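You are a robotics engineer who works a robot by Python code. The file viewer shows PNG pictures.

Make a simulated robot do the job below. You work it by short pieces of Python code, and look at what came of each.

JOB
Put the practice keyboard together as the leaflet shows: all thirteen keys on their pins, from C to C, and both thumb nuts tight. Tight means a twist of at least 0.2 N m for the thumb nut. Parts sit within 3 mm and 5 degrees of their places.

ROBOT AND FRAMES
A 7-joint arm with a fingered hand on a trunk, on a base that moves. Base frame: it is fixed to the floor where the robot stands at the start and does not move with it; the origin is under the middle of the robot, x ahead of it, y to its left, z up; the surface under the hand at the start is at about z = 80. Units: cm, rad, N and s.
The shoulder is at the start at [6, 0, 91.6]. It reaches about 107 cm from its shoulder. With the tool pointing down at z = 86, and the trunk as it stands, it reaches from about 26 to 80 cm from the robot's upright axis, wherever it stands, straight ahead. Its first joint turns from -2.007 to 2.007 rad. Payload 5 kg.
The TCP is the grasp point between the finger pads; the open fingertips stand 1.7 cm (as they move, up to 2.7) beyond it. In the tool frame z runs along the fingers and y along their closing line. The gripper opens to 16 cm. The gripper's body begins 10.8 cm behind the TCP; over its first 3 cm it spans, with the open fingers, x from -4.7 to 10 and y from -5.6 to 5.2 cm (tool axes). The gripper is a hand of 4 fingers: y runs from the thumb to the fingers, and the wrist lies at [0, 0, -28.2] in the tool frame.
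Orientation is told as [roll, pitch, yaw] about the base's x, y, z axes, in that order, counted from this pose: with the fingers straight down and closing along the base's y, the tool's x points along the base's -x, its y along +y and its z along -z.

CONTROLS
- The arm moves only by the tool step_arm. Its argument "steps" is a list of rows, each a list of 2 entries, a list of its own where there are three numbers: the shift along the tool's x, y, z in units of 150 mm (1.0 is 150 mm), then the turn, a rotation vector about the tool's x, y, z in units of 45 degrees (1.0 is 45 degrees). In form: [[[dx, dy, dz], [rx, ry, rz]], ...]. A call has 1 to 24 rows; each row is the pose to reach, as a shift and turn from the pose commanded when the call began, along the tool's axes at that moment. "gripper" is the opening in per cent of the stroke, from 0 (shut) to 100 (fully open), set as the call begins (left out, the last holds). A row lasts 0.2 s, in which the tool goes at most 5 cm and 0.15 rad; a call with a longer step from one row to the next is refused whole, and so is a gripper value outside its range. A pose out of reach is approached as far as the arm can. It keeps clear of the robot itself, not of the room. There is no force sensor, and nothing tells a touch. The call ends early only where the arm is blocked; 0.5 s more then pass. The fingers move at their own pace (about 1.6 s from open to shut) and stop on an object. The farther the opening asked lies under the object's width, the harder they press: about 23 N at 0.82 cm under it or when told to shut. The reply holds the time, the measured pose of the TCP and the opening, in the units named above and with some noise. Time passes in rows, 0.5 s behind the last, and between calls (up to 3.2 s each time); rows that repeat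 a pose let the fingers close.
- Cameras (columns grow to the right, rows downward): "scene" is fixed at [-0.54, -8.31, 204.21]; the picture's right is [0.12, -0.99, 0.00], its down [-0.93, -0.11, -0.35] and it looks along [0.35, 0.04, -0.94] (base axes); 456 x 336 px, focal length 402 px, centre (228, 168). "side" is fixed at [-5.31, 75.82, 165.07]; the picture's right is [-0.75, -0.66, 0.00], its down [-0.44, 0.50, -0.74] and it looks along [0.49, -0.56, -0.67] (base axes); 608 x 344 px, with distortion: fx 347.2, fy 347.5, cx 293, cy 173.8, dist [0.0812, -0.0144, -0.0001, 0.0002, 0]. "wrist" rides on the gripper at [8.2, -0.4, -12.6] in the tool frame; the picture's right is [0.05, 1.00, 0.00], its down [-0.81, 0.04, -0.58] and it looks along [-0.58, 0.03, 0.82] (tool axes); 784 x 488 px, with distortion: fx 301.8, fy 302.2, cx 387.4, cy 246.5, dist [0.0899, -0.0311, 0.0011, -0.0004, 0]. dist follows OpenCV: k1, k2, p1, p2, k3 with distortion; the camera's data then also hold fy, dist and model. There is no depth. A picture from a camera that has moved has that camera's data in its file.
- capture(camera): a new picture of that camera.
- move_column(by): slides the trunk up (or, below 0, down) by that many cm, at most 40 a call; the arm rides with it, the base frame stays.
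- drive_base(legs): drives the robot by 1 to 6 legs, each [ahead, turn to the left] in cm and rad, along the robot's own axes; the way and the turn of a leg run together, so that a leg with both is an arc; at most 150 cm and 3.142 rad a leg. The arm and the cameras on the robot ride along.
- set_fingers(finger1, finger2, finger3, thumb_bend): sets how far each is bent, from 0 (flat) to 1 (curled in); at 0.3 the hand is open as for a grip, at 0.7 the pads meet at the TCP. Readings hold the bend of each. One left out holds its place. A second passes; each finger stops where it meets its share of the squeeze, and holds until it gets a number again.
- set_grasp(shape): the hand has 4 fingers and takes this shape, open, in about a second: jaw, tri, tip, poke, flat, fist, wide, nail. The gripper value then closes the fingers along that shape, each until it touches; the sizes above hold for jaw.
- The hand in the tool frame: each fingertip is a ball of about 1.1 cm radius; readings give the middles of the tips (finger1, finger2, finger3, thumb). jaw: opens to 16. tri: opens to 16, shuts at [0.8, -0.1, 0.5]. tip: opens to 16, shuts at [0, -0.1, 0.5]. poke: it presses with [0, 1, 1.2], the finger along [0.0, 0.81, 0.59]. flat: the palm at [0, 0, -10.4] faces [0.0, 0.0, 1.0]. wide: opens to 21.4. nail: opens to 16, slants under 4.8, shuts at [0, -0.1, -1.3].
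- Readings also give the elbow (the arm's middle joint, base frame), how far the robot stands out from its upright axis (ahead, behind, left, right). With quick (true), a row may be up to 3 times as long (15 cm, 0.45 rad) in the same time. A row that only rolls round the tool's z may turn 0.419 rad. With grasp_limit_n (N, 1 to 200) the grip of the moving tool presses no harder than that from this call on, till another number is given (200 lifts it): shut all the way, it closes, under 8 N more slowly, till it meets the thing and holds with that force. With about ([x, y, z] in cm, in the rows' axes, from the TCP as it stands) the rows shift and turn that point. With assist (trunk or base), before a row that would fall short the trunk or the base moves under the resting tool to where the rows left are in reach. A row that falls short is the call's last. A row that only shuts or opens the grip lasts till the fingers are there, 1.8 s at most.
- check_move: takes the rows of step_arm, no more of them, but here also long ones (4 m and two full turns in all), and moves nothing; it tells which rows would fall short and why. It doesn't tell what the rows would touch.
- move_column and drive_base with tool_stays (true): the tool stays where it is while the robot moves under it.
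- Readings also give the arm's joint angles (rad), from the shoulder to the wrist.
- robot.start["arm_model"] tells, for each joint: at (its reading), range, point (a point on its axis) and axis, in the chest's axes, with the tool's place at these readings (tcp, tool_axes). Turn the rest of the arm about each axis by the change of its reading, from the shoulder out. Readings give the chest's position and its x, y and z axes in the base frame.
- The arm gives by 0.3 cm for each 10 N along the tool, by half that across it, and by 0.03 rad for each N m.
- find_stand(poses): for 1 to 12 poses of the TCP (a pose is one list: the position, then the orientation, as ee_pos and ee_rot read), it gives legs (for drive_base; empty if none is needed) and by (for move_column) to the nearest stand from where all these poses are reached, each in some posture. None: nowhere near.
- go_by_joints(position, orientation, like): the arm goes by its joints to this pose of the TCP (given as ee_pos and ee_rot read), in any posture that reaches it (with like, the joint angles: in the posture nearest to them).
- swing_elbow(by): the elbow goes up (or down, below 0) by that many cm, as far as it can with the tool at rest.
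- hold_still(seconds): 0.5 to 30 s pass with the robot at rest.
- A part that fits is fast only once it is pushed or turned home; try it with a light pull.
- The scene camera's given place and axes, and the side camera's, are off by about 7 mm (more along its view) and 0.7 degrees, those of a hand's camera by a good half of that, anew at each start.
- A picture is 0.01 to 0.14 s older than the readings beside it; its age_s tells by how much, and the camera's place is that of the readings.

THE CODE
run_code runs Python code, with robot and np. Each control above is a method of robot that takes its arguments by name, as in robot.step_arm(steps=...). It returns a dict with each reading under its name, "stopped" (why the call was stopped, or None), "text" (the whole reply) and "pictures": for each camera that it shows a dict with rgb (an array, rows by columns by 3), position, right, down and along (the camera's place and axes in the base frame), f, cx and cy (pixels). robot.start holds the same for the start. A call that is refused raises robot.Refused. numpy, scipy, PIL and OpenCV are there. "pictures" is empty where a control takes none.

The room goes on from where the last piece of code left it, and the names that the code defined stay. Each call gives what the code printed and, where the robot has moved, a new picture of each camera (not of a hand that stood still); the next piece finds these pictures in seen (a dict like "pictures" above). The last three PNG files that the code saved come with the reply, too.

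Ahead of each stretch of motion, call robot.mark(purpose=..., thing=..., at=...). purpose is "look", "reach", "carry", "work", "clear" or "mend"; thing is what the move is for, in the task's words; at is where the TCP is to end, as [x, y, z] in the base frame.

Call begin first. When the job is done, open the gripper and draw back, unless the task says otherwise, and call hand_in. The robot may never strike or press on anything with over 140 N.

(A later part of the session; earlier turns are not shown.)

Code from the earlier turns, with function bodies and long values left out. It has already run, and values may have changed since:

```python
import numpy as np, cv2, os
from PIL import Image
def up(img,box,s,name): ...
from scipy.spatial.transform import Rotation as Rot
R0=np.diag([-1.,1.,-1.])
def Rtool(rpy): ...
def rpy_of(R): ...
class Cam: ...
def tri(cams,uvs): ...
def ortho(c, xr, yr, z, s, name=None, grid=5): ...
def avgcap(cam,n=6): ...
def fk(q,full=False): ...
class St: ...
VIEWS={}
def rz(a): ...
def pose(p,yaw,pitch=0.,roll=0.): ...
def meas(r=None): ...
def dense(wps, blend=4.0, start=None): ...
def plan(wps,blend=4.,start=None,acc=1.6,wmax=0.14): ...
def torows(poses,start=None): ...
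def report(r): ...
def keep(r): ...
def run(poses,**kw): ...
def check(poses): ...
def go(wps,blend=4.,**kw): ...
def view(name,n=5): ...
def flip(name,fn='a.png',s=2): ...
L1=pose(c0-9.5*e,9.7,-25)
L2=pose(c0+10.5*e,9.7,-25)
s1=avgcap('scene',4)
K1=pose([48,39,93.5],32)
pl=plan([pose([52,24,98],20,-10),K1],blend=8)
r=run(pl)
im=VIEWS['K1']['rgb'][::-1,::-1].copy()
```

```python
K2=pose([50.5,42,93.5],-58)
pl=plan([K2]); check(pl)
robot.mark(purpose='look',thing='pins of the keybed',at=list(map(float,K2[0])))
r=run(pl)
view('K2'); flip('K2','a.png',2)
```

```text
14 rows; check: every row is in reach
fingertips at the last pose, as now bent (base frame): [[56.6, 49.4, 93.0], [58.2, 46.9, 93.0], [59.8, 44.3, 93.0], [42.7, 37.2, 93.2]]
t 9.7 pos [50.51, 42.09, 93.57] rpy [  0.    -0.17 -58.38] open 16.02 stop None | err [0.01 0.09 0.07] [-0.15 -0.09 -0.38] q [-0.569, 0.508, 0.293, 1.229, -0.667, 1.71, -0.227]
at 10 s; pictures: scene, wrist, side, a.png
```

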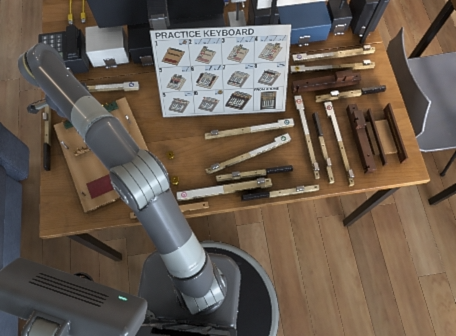

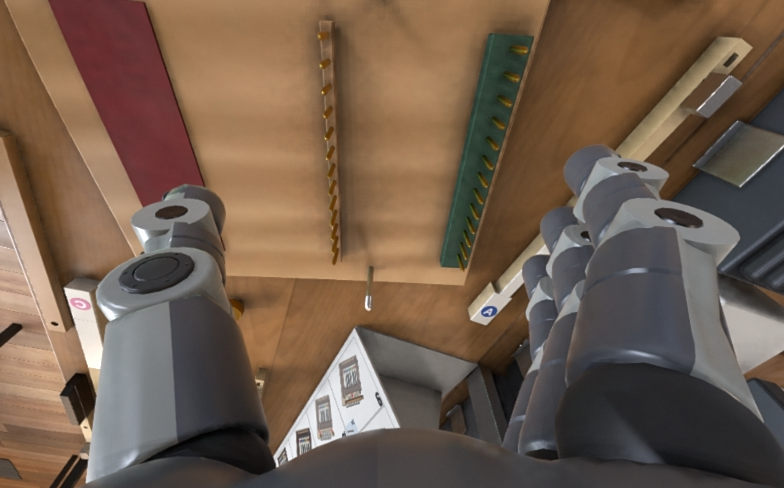

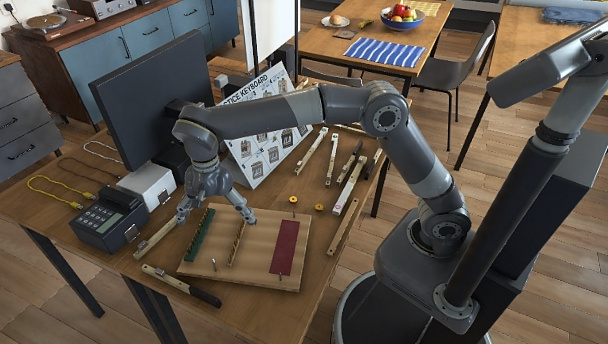

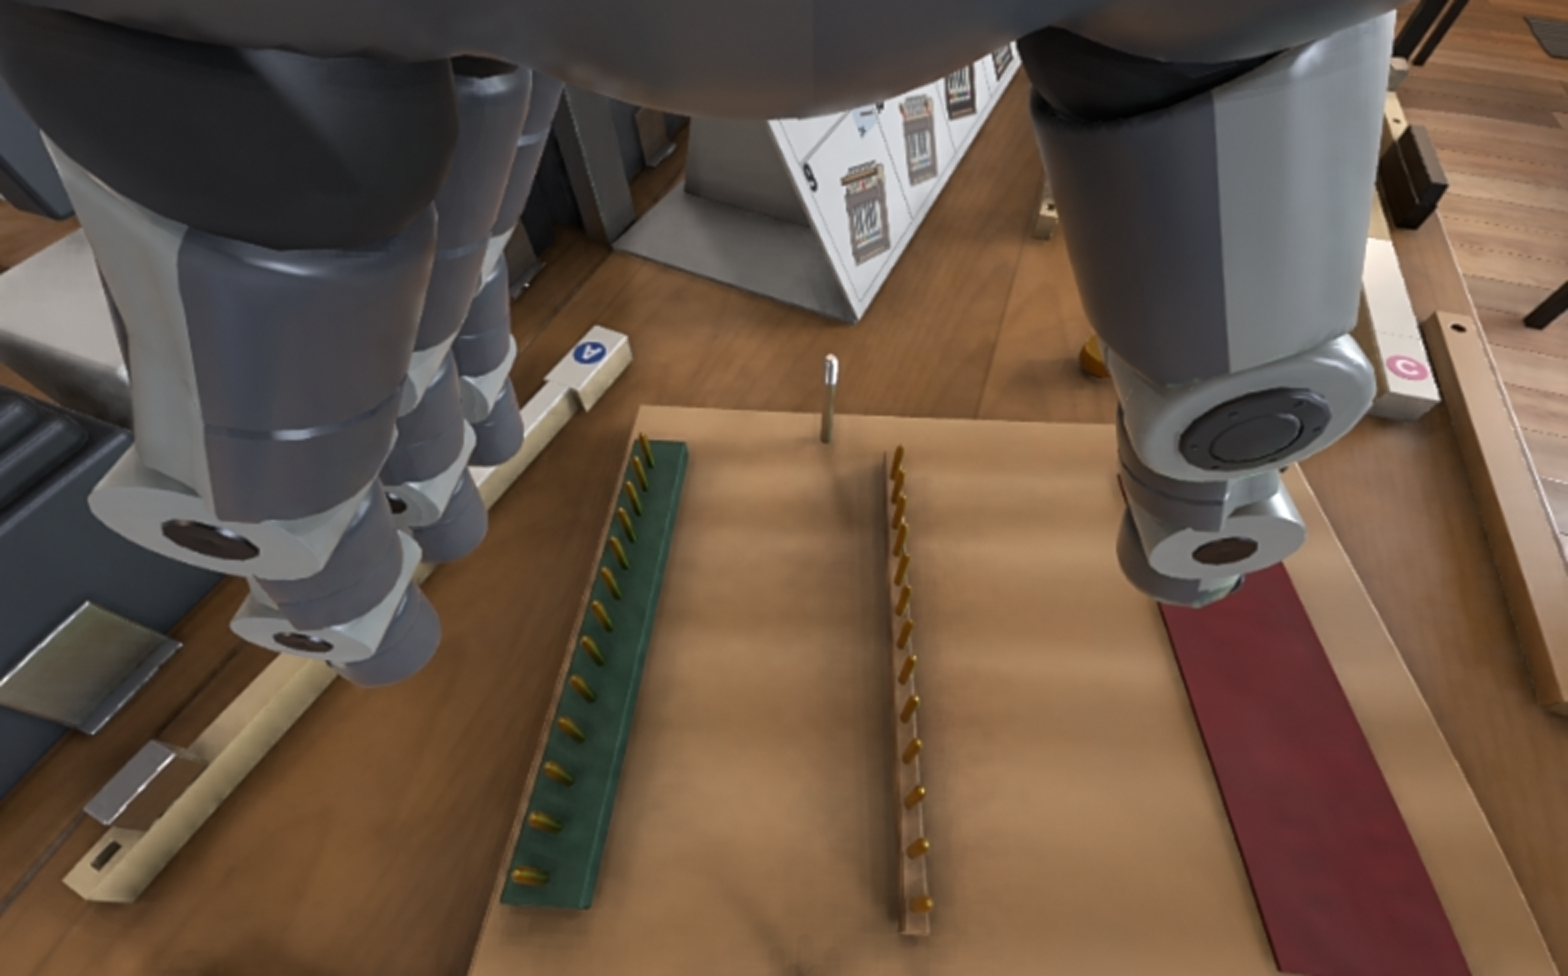

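```python
def zoom(img,box,s,name=None,step=20,draw=None,gamma=1.0):
    x0,y0,x1,y1=box
    W=int((x1-x0)*s);H=int((y1-y0)*s)
    M=np.array([[1/s,0,x0],[0,1/s,y0]],float)
    im=img if gamma==1 else (255*(img/255.)**gamma).astype(np.uint8)
    o=cv2.warpAffine(im,M,(W,H),flags=cv2.INTER_CUBIC|cv2.WARP_INVERSE_MAP)
    if step:
        for x in range(int(np.ceil(x0/step)*step),int(x1),step):
            cv2.line(o,(int((x-x0)*s),0),(int((x-x0)*s),8),(0,255,255),1); cv2.putText(o,str(x),(int((x-x0)*s)+2,20),0,0.4,(0,255,255),1)
        for y in range(int(np.ceil(y0/step)*step),int(y1),step):
            cv2.line(o,(0,int((y-y0)*s)),(8,int((y-y0)*s)),(0,255,255),1); cv2.putText(o,str(y),(10,int((y-y0)*s)+4),0,0.4,(0,255,255),1)
    if draw:
        for uv,col in draw:
            uv=np.asarray(uv,float).reshape(-1,2)
            for q in uv:
                if abs(q).max()<3000: cv2.circle(o,(int(round((q[0]-x0)*s*16)),int(round((q[1]-y0)*s*16))),16,col,-1,cv2.LINE_AA,4)
    if name: Image.fromarray(o).save(name)
    return o
zoom(VIEWS['K1']['rgb'],(220,110,540,300),5,'a.png')
zoom(VIEWS['K2']['rgb'],(300,0,560,320),5,'b.png')
# camera pose relative to the measured TCP
for k,v in VIEWS.items():
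    p,R=meas(v['r']);c=Cam(v)
    pf,Rf=fk(v['r']['joint angles'])
    print(k,np.round(R.T@(c.p-p),3),np.round((c.R@R).ravel(),4),'fk-meas',np.round(pf+v['r']['chest position']-p,2),np.round(np.degrees(Rot.from_matrix(Rf@R.T).as_rotvec()),2))
```

```text
w0 [  8.1    -0.345 -12.369] [ 0.0511  0.9987 -0.0026 -0.8146  0.0402 -0.5787 -0.5778  0.0316  0.8156] fk-meas [-0.01  0.08  0.19] [ 0.11 -0.07 -0.01]
L1 [  8.183  -0.493 -12.413] [ 0.0519  0.9987 -0.0015 -0.816   0.0416 -0.5765 -0.5757  0.0311  0.8171] fk-meas [-0.02  0.    0.06] [-0.05  0.08  0.05]
L2 [  8.164  -0.281 -12.338] [ 0.0506  0.9987 -0.0011 -0.815   0.0406 -0.578  -0.5772  0.0301  0.816 ] fk-meas [0.03 0.17 0.17] [-0.04 -0.05  0.15]
K1 [  8.181  -0.536 -12.319] [ 5.400e-02  9.985e-01 -8.000e-04 -8.138e-01  4.360e-02 -5.795e-01
 -5.786e-01  3.190e-02  8.150e-01] fk-meas [ 0.1  -0.03  0.06] [ 0.04 -0.16 -0.03]
K2 [  8.09   -0.269 -12.394] [ 0.0544  0.9985 -0.0019 -0.817   0.0434 -0.5751 -0.5741  0.0328  0.8181] fk-meas [ 0.12 -0.    0.06] [ 0.05 -0.03  0.07]
at 10 s; pictures: a.png, b.png
```

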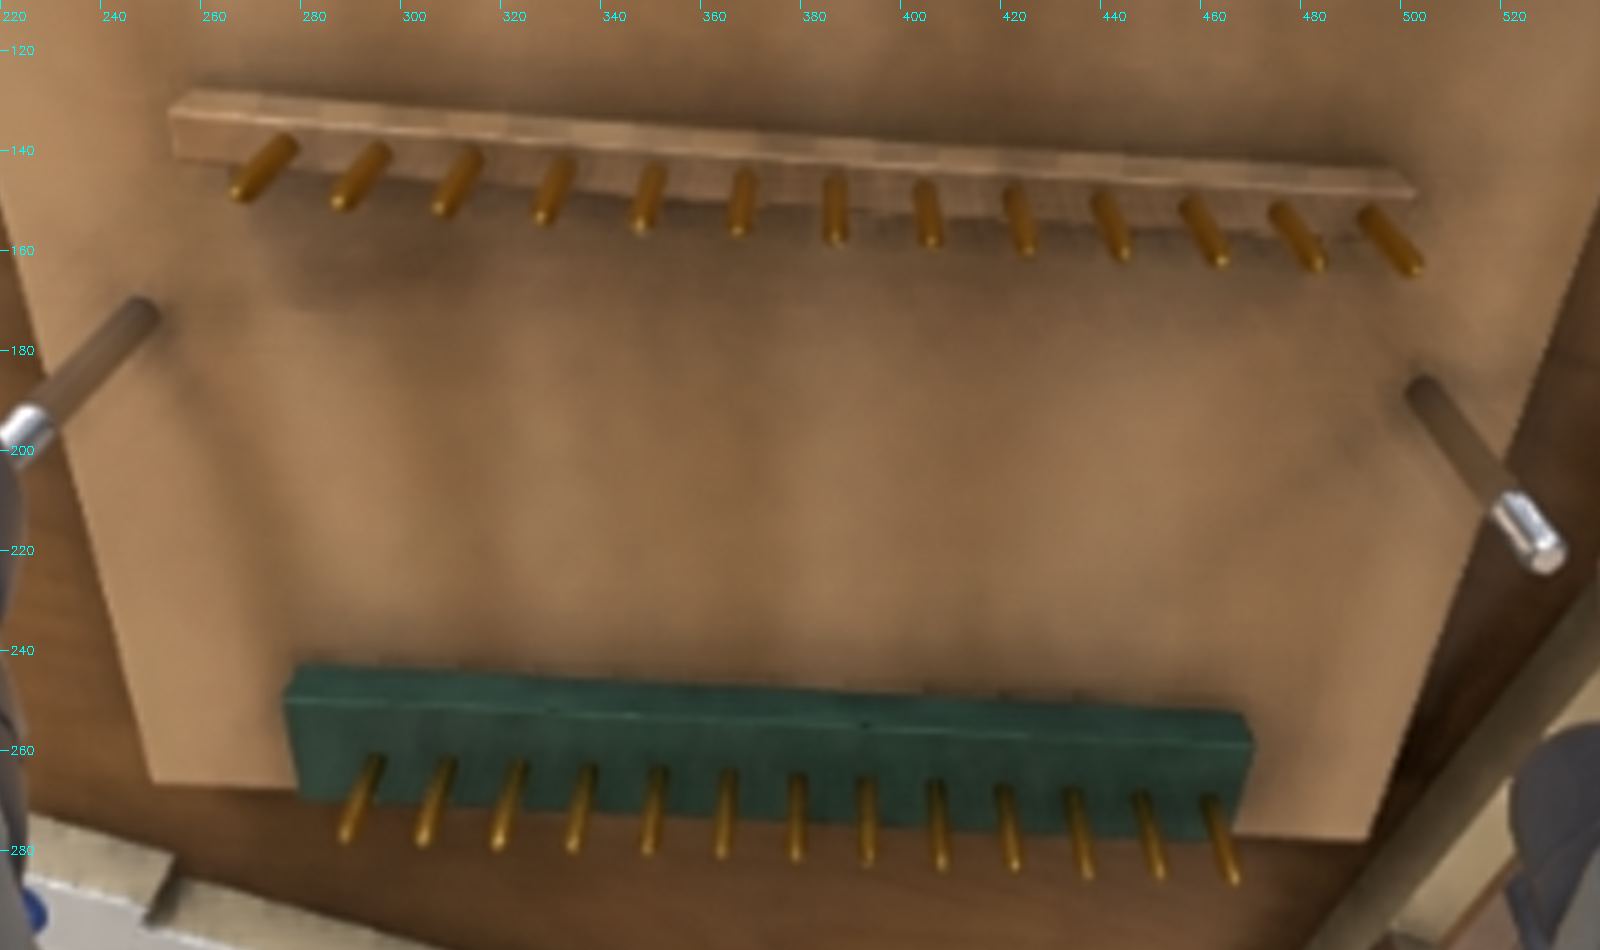

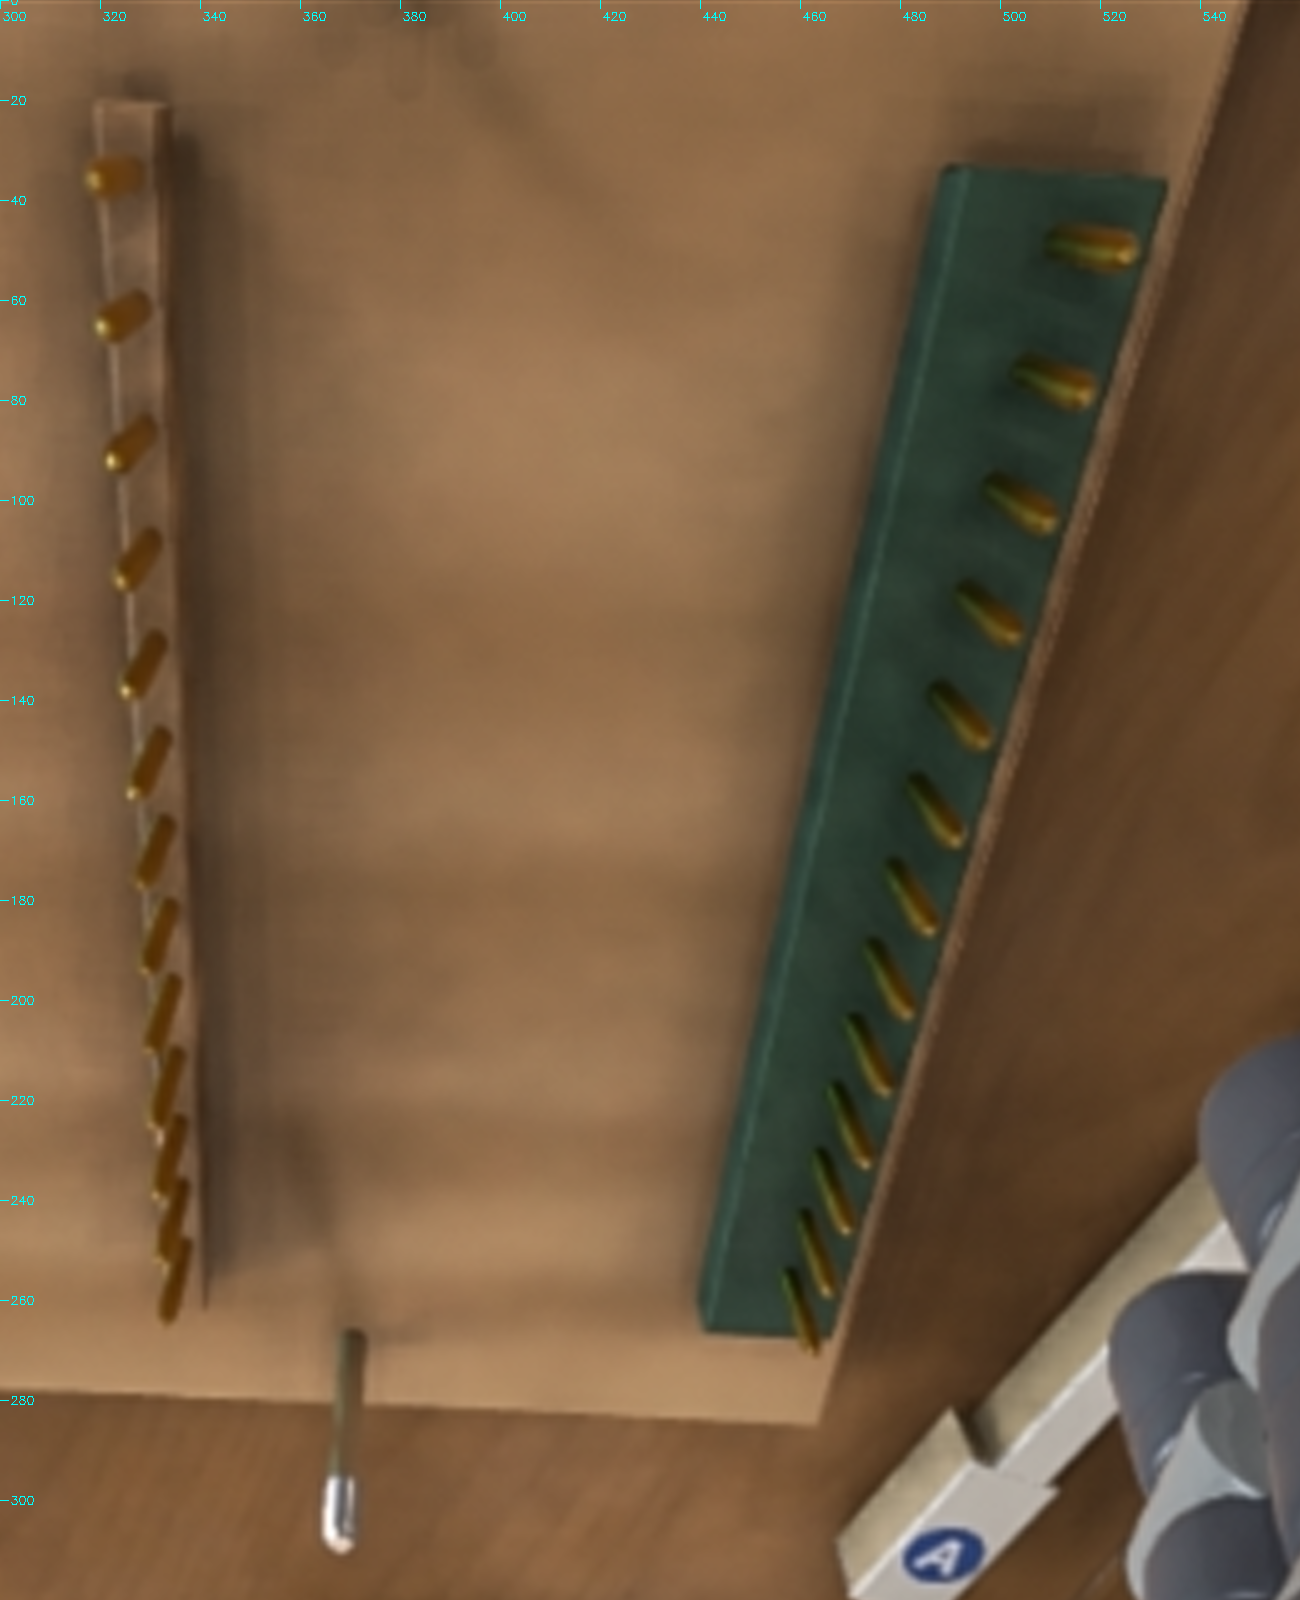

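```python
c1=Cam(VIEWS['K1']);c2=Cam(VIEWS['K2'])
pts={'bedBR':((250.4,266.6),(463.8,284.8)),'feltFRt':((277.2,249.6),(441,266)),'feltFLt':((470.6,259),(493.2,33.2)),'feltFLb':((468.6,252.4),(488.2,33.6)),
'railFLt':((503.6,148.4),(319,19.8)),'studRb':((248.2,173),(370.6,267.6)),'bp0b':((462.2,270.6),(512.4,48.6)),'bp0t':((467,286),(525.6,50)),'bp12b':((295.2,262.6),(458,255)),'bp12t':((289,277.6),(463,270.4)),
'ap0b':((494,153),(325.4,35.2)),'ap0t':((502.8,163.6),(319.6,36)),'ap12b':((277.4,139.2),(336.4,249.2)),'ap12t':((267.8,148.8),(333.6,263.6))}
TP={}
for k,v in pts.items():
    X,e_=tri([c1,c2],v);TP[k]=X;print(k,np.round(X,2),e_)
o=TP['ap0b'];d=TP['ap12b']-o;a=np.arctan2(d[1],d[0])+np.pi/2;print(np.degrees(a))
for k,X in TP.items(): print(k,np.round(rz(a).T@(X-o),2))
for k,v in VIEWS.items():
    c=Cam(v);pf,Rf=fk(v['r']['joint angles']);pf=pf+v['r']['chest position']
    print(k,np.round(Rf.T@(c.p-pf),3),np.round((c.R@Rf).ravel(),4))
for k,w in dict(L1=L1,L2=L2,K1=K1,K2=K2).items():
    c=Cam(VIEWS[k]);pf,Rf=w
    print(k,np.round(Rf.T@(c.p-pf),3),np.round((c.R@Rf).ravel(),4))
```

```text
bedBR [66.95 34.31 79.97] [array([ 0.75, -0.77]), array([0.47, 0.85])]
feltFRt [62.12 35.65 81.29] [array([ 0.67, -0.67]), array([0.43, 0.76])]
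feltFLt [52.09 52.45 81.06] [array([ 0.48, -0.33]), array([0.42, 0.87])]
feltFLb [52.04 52.41 80.03] [array([ 0.23, -0.16]), array([0.2 , 0.41])]
railFLt [42.39 46.59 81.23] [array([ 0.7 , -0.42]), array([0.66, 0.93])]
studRb [56.72 30.39 80.09] [array([ 1.22, -1.08]), array([0.64, 1.1 ])]
bp0b [53.62 52.55 81.4 ] [array([ 0.03, -0.02]), array([0.03, 0.06])]
bp0t [53.64 52.59 83.69] [array([ 0.2 , -0.15]), array([0.19, 0.37])]
bp12b [62.52 37.78 81.41] [array([ 0.64, -0.68]), array([0.46, 0.79])]
bp12t [62.53 37.77 83.76] [array([ 0.43, -0.47]), array([0.31, 0.54])]
ap0b [43.08 46.15 81.38] [array([ 0.44, -0.27]), array([0.41, 0.58])]
ap0t [43.1  46.18 83.7 ] [array([ 0.53, -0.31]), array([0.5 , 0.69])]
ap12b [52.01 31.44 81.43] [array([ 0.71, -0.65]), array([0.43, 0.63])]
ap12t [52.06 31.43 83.68] [array([ 0.77, -0.7 ]), array([0.44, 0.67])]
31.25445724806925
bedBR [ 14.26 -22.51  -1.41]
feltFRt [ 10.83 -18.86  -0.09]
feltFLt [10.97  0.71 -0.32]
feltFLb [10.91  0.69 -1.36]
railFLt [-0.36  0.73 -0.16]
studRb [  3.48 -20.55  -1.29]
bp0b [12.33  0.    0.02]
bp0t [12.37  0.03  2.31]
bp12b [ 12.28 -17.24   0.03]
bp12t [ 12.28 -17.26   2.38]
ap0b [0. 0. 0.]
ap0t [0.03 0.01 2.32]
ap12b [ -0.   -17.21   0.05]
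ap12t [  0.04 -17.25   2.3 ]
w0 [  8.074  -0.407 -12.193] [ 5.120e-02  9.987e-01 -7.000e-04 -8.153e-01  4.140e-02 -5.776e-01
 -5.768e-01  3.020e-02  8.163e-01]
L1 [  8.214  -0.494 -12.341] [ 0.0509  0.9987 -0.0016 -0.8152  0.0406 -0.5778 -0.577   0.0307  0.8162]
L2 [  8.275  -0.417 -12.216] [ 4.780e-02  9.989e-01 -8.000e-04 -8.155e-01  3.860e-02 -5.774e-01
 -5.767e-01  2.830e-02  8.165e-01]
K1 [  8.22   -0.472 -12.276] [ 0.0545  0.9985 -0.0018 -0.8154  0.0434 -0.5773 -0.5763  0.0329  0.8166]
K2 [  8.162  -0.346 -12.331] [ 5.310e-02  9.986e-01 -9.000e-04 -8.167e-01  4.290e-02 -5.754e-01
 -5.745e-01  3.130e-02  8.179e-01]
L1 [  8.073  -0.328 -12.492] [ 0.0507  0.9987 -0.0028 -0.8151  0.0398 -0.578  -0.5771  0.0316  0.8161]
L2 [  8.129  -0.238 -12.408] [ 0.0485  0.9988 -0.002  -0.8141  0.0383 -0.5794 -0.5787  0.0298  0.815 ]
K1 [  7.986  -0.363 -12.47 ] [ 5.150e-02  9.987e-01 -1.000e-04 -8.168e-01  4.210e-02 -5.753e-01
 -5.746e-01  2.970e-02  8.179e-01]
K2 [  8.2    -0.159 -12.44 ] [ 0.0477  0.9989 -0.0017 -0.8155  0.0379 -0.5775 -0.5768  0.0289  0.8164]
at 10 s; pictures: none, as the robot has not moved
```

```python
src=r'''
import numpy as np, cv2
from scipy.optimize import least_squares
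from scipy.ndimage import map_coordinates
def rodr(v): return cv2.Rodrigues(np.asarray(v,float))[0]
def six(par,n): return np.array([par.get(n+k,0.) for k in ('x','y','z')]),np.array([par.get(n+k,0.) for k in ('a','b','c')])
def sixn(n): return [n+k for k in 'xyzabc']
def ypr(a,b,c):  # roll a, pitch b, yaw c (rad)
    ca,sa,cb,sb,cc,sc=np.cos(a),np.sin(a),np.cos(b),np.sin(b),np.cos(c),np.sin(c)
    return np.array([[cc*cb,cc*sb*sa-sc*ca,cc*sb*ca+sc*sa],[sc*cb,sc*sb*sa+cc*ca,sc*sb*ca-cc*sa],[-sb,cb*sa,cb*ca]])
def avgR(Rs,w=None):
    u,_,vt=np.linalg.svd(np.average(Rs,0,w)); return u@vt
class G:
    "local geometry: edges and occluding boxes"
    def __init__(s): s.e=[];s.b=[]
    def seg(s,a,b,w=1.,ch=0,r=0.,ph=0.): s.e.append((*a,*b,r,ph,w,ch))
    def box(s,x0,x1,y0,y1,z0,z1,w=1.,wb=0.5,skip=(),ch=0):
        s.b.append((min(x0,x1),min(y0,y1),min(z0,z1),max(x0,x1),max(y0,y1),max(z0,z1)))
        if w==0: return
        for zn,z,ww in (('t',z1,w),('b',z0,wb)):
            if ww==0: continue
            for n,a,b in (('y0',(x0,y0,z),(x1,y0,z)),('y1',(x0,y1,z),(x1,y1,z)),('x0',(x0,y0,z),(x0,y1,z)),('x1',(x1,y0,z),(x1,y1,z))):
                if zn+n not in skip and n not in skip: s.seg(a,b,ww,ch)
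        if 'v' not in skip:
            for xn,x in (('x0',x0),('x1',x1)):
                if xn in skip: continue
                for y in (y0,y1): s.seg((x,y,z0),(x,y,z1),w*0.7,ch)
    def rect(s,x0,x1,y0,y1,z,w=1.,ch=0):
        for a,b in (((x0,y0,z),(x1,y0,z)),((x0,y1,z),(x1,y1,z)),((x0,y0,z),(x0,y1,z)),((x1,y0,z),(x1,y1,z))): s.seg(a,b,w,ch)
    def circle(s,x,y,z,r,w=1.,n=12,ch=0):
        t=np.arange(n+1)*2*np.pi/n; r=r/np.cos(np.pi/n)
        for i in range(n): s.seg((x+r*np.cos(t[i]),y+r*np.sin(t[i]),z),(x+r*np.cos(t[i+1]),y+r*np.sin(t[i+1]),z),w,ch)
    def pin(s,x,y,z0,z1,r,w=1.,ch=1,tip=True):
        s.seg((x,y,z0+0.15),(x,y,z1-r-0.15),w,ch,r,0); s.seg((x,y,z0+0.15),(x,y,z1-r-0.15),w,ch,r,np.pi)
        if tip:
            for ph in (1.1,np.pi/2,np.pi-1.1): s.seg((x,y,z1-r-1e-3),(x,y,z1-r),w,ch,r,ph)
class Ob:
    def __init__(s,name,gf,held=False,parent=None): s.name=name;s.gf=gf;s.held=held;s.parent=parent
    def T(s,par,v=None):
        t,a=six(par,s.name+'.'); R=ypr(*a)
        if s.held:   # pose in the hand's level frame (tool frame turned by R0)
            p,Rh=v.hand(par); Rh=Rh@R0; return Rh@t+p,Rh@R
        if s.parent:
            p,Rp=s.parent.T(par,v); return Rp@t+p,Rp@R
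        return t,R
    def geo(s,par):
        g=s.gf(par); return np.array(g.e,float).reshape(-1,10),np.array(g.b,float).reshape(-1,6)
class Vw:
    def __init__(s,name,pic,mask=None,fixed=None):
        s.name=name;s.pic=pic;s.fixed=fixed;s.c0=Cam(pic);s.img=pic['rgb']
        f=cv2.GaussianBlur(s.img.astype(np.float32),(0,0),0.5)
        L=np.log(f+12.)
        s.ch=[np.dstack([f*0.5,(L[...,0]-L[...,2])[...,None]*45]),((L[...,0]+L[...,1])/2-L[...,2])[...,None]*80]
        s.mask=np.zeros(s.img.shape[:2],np.uint8)
        if mask:
            for m in mask: cv2.fillPoly(s.mask,[np.array(m,np.int32)],1)
        if not fixed:
            r=pic['r'];pe,Re=meas(r);Rc=s.c0.R.T@MR.T;pf,Rf=fk(r['joint angles']);Cx=np.array(r['chest axes']).T;Rf=Cx@Rf
            s.Rh=avgR([Re,Rc,Rf]);pc=s.c0.p-s.Rh@MT
            s.ph=(pe+pc)/2
    def hand(s,par):
        t,a=six(par,s.name+'~'); return s.ph+t,rodr(a)@s.Rh
    def cam(s,par):
        c=Cam.__new__(Cam);c.K=s.c0.K;c.d=s.c0.d;c.img=s.img
        if s.fixed:
            t,a=six(par,s.fixed+'~');c.p=s.c0.p+t;c.R=s.c0.R@rodr(a).T
        else:
            p,R=s.hand(par);t,a=six(par,'he.');c.p=p+R@(MT+t);c.R=(R@rodr(a)@MR).T
        return c
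def sample_pts(E,idx,t,p,R,cp):
    e=E[idx];A=e[:,:3]@R.T+p;B=e[:,3:6]@R.T+p;X=A+(B-A)*t[:,None];d=B-A;d/=np.linalg.norm(d,axis=1,keepdims=True)
    m=e[:,6]!=0
    if m.any():
        v=X[m]-cp;v/=np.linalg.norm(v,axis=1,keepdims=True);n=np.cross(d[m],v);n/=np.linalg.norm(n,axis=1,keepdims=True);u=np.cross(v,n)
        c=np.cos(e[m,7:8]);sn=np.sin(e[m,7:8]);X[m]+=e[m,6:7]*(c*n+sn*u);d[m]=-sn*n+c*u
    return X,d
def hidden(X,cp,occ,eps=0.025):
    h=np.zeros(len(X),bool)
    for p,R,Bx in occ:
        if len(Bx)==0: continue
        o=R.T@(cp-p);D=(X-cp)@R;D[np.abs(D)<1e-9]=1e-9
        lo=(Bx[None,:,:3]+eps-o)/D[:,None];hi=(Bx[None,:,3:]-eps-o)/D[:,None]
        t0=np.minimum(lo,hi).max(2);t1=np.maximum(lo,hi).min(2)
        h|=((t0<t1)&(t0<1)&(t1>0)).any(1)
    return h
def visible(par,v,obs,step=4.,others=()):
    c=v.cam(par);out=[];ge=[(o,*o.T(par,v),*o.geo(par)) for o in list(obs)+list(others)];occ=[(p,R,B) for o,p,R,E,B in ge]
    H,W=v.mask.shape
    for o,p,R,E,B in ge[:len(obs)]:
        if len(E)==0: continue
        A=E[:,:3]@R.T+p;Bb=E[:,3:6]@R.T+p;ray=(A+Bb)/2-c.p;dist=np.linalg.norm(ray,axis=1)
        L=np.linalg.norm(np.cross(Bb-A,ray/dist[:,None]),axis=1)/dist*c.K[0,0]
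        n=np.maximum(1,np.round(L/step)).astype(int);idx=np.repeat(np.arange(len(E)),n);t=np.concatenate([(np.arange(k)+0.5)/k for k in n])
        X,d=sample_pts(E,idx,t,p,R,c.p);uv=c.proj(X)
        ok=(uv[:,0]>4)&(uv[:,0]<W-5)&(uv[:,1]>4)&(uv[:,1]<H-5)
        ok[ok]&=v.mask[uv[ok,1].astype(int),uv[ok,0].astype(int)]==0
        ok[ok]&=~hidden(X[ok],c.p,occ)
        tg=c.proj(X+0.02*d)-uv;tg/=np.linalg.norm(tg,axis=1,keepdims=True)+1e-12
        out.append(dict(o=o,v=v,idx=idx[ok],t=t[ok],uv=uv[ok],tg=tg[ok],w=E[idx[ok],8],ch=E[idx[ok],9].astype(int)))
    return out
def search(m,win,thr=4.):
    v=m['v'];n=np.c_[-m['tg'][:,1],m['tg'][:,0]];m['n']=n;N=len(n)
    s=np.arange(-win-1,win+1.01,0.25);off=np.zeros(N);mag=np.zeros(N)
    for ch in np.unique(m['ch']):
        k=m['ch']==ch;pr=0
        for a in (-0.8,0,0.8):
            q=(m['uv'][k][:,None]+s[None,:,None]*n[k][:,None]+a*m['tg'][k][:,None]).astype(np.float32)
            pr=pr+cv2.remap(v.ch[ch],q[...,0],q[...,1],cv2.INTER_CUBIC).reshape(k.sum(),len(s),-1)/3
        g=np.linalg.norm(pr[:,4:]-pr[:,:-4],axis=2);ss=s[2:-2]
        pk=(g[:,1:-1]>=g[:,:-2])&(g[:,1:-1]>g[:,2:])
        sc=np.where(pk,g[:,1:-1]**0.6*np.exp(-0.5*(ss[1:-1]/(0.7*win))**2),0);j=sc.argmax(1)+1;i=np.arange(len(j))
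        den=g[i,j-1]-2*g[i,j]+g[i,j+1];off[k]=ss[j]+0.25*np.clip(0.5*(g[i,j-1]-g[i,j+1])/np.minimum(den,-1e-6),-1,1)
        mag[k]=np.where(sc.max(1)>0,g[i,j],0)
    m['f']=m['uv']+n*off[:,None];m['ww']=m['w']*np.where(mag>thr,np.minimum(1,mag/20.),0)
    return m
def fit(par,free,pairs,prior={},wins=(4,2.5,1.5,1.5),points=(),step=4.,sig=0.5,verbose=True,extra=None):
    """pairs: (view, objects[, occluders]); points: (view, fn(par)->xyz, uv, sigma px)"""
    par=dict(par)
    for k in free: par.setdefault(k,0.)
    for win in wins:
        M=[]
        if win:
            for pr in pairs: M+=[search(m,win) for m in visible(par,pr[0],pr[1],step,pr[2] if len(pr)>2 else ()) if len(m['idx'])]
        def res(x,split=False):
            q=dict(par);q.update(zip(free,x));ge={};cs={};R_=[]
            for m in M:
                o,v=m['o'],m['v']
                if o.name not in ge: ge[o.name]=o.geo(q)[0]
                if v.name not in cs: cs[v.name]=v.cam(q)
                c=cs[v.name];X,_=sample_pts(ge[o.name],m['idx'],m['t'],*o.T(q,v),c.p)
                R_.append(((c.proj(X)-m['f'])*m['n']).sum(1))
            P_=[]
            for v,fn,uv,sg in points:
                if v.name not in cs: cs[v.name]=v.cam(q)
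                P_.append(((cs[v.name].proj(fn(q))-np.asarray(uv))/sg).ravel())
            P_.append(np.array([(q[k]-prior[k][0])/prior[k][1] for k in free if k in prior]))
            if extra: P_.append(np.ravel(extra(q)))
            if split: return R_,P_
            return np.concatenate(R_+[np.zeros(0)]),np.concatenate(P_)
        x=np.array([par[k] for k in free]);w0_=np.concatenate([m['ww'] for m in M]+[np.zeros(0)])/sig
        for it in range(2 if win else 6):
            e0,p0=res(x);Je=np.zeros((len(e0),len(x)));Jp=np.zeros((len(p0),len(x)))
            for i in range(len(x)):
                x2=x.copy();x2[i]+=1e-4;e1,p1=res(x2);Je[:,i]=(e1-e0)/1e-4;Jp[:,i]=(p1-p0)/1e-4
            dx=np.zeros(len(x))
            for k in range(8):
                cs_=max(0.35,0.3*win) if k>1 or it else max(win,1)
                w=w0_/np.sqrt(1+((e0+Je@dx)/cs_)**2)
                A=np.vstack([Je*w[:,None],Jp]);Hh=A.T@A+np.eye(len(x))*1e-2;dx=-np.linalg.solve(Hh,A.T@np.r_[e0*w,p0])
            x=x+dx
        par.update(zip(free,map(float,x)))
    sd=dict(zip(free,np.sqrt(np.diag(np.linalg.inv(Hh)))))
    R_,P_=res(x,True)
    if verbose:
        for m,r in zip(M,R_):
            k=m['ww']>0
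            if k.any(): print('  %s/%s n=%d med %.2f in0.5 %.2f'%(m['v'].name,m['o'].name,k.sum(),np.median(abs(r[k])),np.mean(abs(r[k])<0.5)),end=';')
        print()
    fit.M=M;fit.R=R_;fit.P=P_
    return par,sd
def show(par,v,obs,box=None,s=4,name='a.png',others=(),step=2.5,gamma=1.):
    ms=visible(par,v,obs,step,others)
    if box is None:
        uv=np.vstack([m['uv'] for m in ms]);lo=np.maximum(uv.min(0)-15,0);hi=np.minimum(uv.max(0)+15,v.mask.shape[::-1]);box=(int(lo[0]),int(lo[1]),int(hi[0]),int(hi[1]))
        s=min(8,1500/(box[2]-box[0]),1300/(box[3]-box[1]))
    cols=[(255,0,0),(0,255,0),(0,120,255),(255,0,255),(0,255,255),(255,255,0)]
    return zoom(v.img,box,s,name,draw=[(m['uv'],cols[i%6]) for i,m in enumerate(ms)],gamma=gamma)
def pp(par,sd,pre=None):
    print(' '.join('%s=%.3f(%.3f)'%((k,np.degrees(par[k]),np.degrees(sd[k])) if k[-2:] in('.a','.b','.c','~a','~b','~c') else (k,par[k],sd[k])) for k in sd if pre is None or k.startswith(pre)))
def vprior(v,st_=0.05,sr=0.0015): return {k:(0,st_ if k[-1] in 'xyz' else sr) for k in sixn(v.name+'~')}
'''
open('fitlib.py','w').write(src); exec(src)
MR=avgR([meas(v['r'])[1].T@Cam(v).R.T for v in VIEWS.values()]); MT=np.mean([meas(v['r'])[1].T@(Cam(v).p-meas(v['r'])[0]) for v in VIEWS.values()],0); print(MT,MR)
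PALM=[(265,470),(330,433),(390,423),(450,428),(515,448),(515,488),(265,488)]
M16=[[(85,488),(100,320),(92,295),(100,265),(130,250),(128,215),(160,195),(165,182),(205,182),(228,205),(230,290),(250,350),(280,465),(280,488)],
[(500,488),(500,450),(525,330),(519,265),(540,245),(538,215),(565,200),(560,165),(580,141),(615,145),(672,168),(665,195),(720,207),(742,235),(722,265),(730,340),(784,420),(784,488)],PALM]
V={k:Vw(k,VIEWS[k],M16) for k in VIEWS}
# keybed frame: origin at the foot of balance pin 0 (low C), x toward the back, y to the left, z=0 on the rails
def g_bed(q,pins=range(13)):
    g=G();h=-q['b_h']
    g.box(q['b_x0'],q['b_x1'],q['b_y0'],q['b_y1'],h-q['b_t'],h,wb=0,skip=('v',))
    g.box(-q['b_rw'],q['b_rw'],q['b_ry0'],q['b_ry1'],h,0,w=0.5,wb=0)
    g.box(q['b_fx0'],q['b_fx1'],q['b_ry0'],q['b_ry1'],h,q['b_fz'],wb=0.7)
    g.rect(q['b_mx0'],q['b_mx1'],q['b_ry0'],q['b_ry1'],h+0.15,w=0.5)
    for i in pins:
        g.pin(0,-i*q['b_p'],0,q['b_ph'],q['b_r']); g.pin(q['b_d'],-i*q['b_p'],q['b_fz'],q['b_ph2'],q['b_r2'],ch=1)
    for y in (q['b_sy0'],q['b_sy1']):
        g.pin(q['b_sx'],y,h,q['b_sh']-1.2,q['b_sr'],ch=0,tip=False,w=0.7)
        g.pin(q['b_gx'],y,h,q['b_gh'],q['b_gr'],ch=0,w=0.7)
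    return g
BED=Ob('bed',g_bed)
PAR={'bed.x':43.08,'bed.y':46.15,'bed.z':81.38,'bed.c':np.radians(31.25),'b_h':1.35,'b_t':1.2,'b_x0':-19,'b_x1':14.25,'b_y0':-22.5,'b_y1':4.0,'b_rw':0.4,'b_ry0':-18.9,'b_ry1':0.7,'b_fx0':10.9,'b_fx1':13.6,'b_fz':0,
'b_mx0':-15.5,'b_mx1':-10,'b_p':1.436,'b_ph':2.4,'b_ph2':2.4,'b_r':0.16,'b_r2':0.16,'b_d':12.3,'b_sx':3.5,'b_sy0':-20.55,'b_sy1':2.3,'b_sh':4.5,'b_sr':0.3,'b_gx':-13,'b_gh':2,'b_gr':0.3}
for n,f in (('K1','a.png'),('K2','b.png'),('L2','c.png')): show(PAR,V[n],[BED],name=f)
```

```text
[  8.14377647  -0.38476561 -12.36675712] [[ 0.05239382 -0.81528302 -0.57668751]
 [ 0.99862528  0.0418733   0.03153041]
 [-0.0015584  -0.57754673  0.81635614]]
at 10 s; pictures: a.png, b.png, c.png
```

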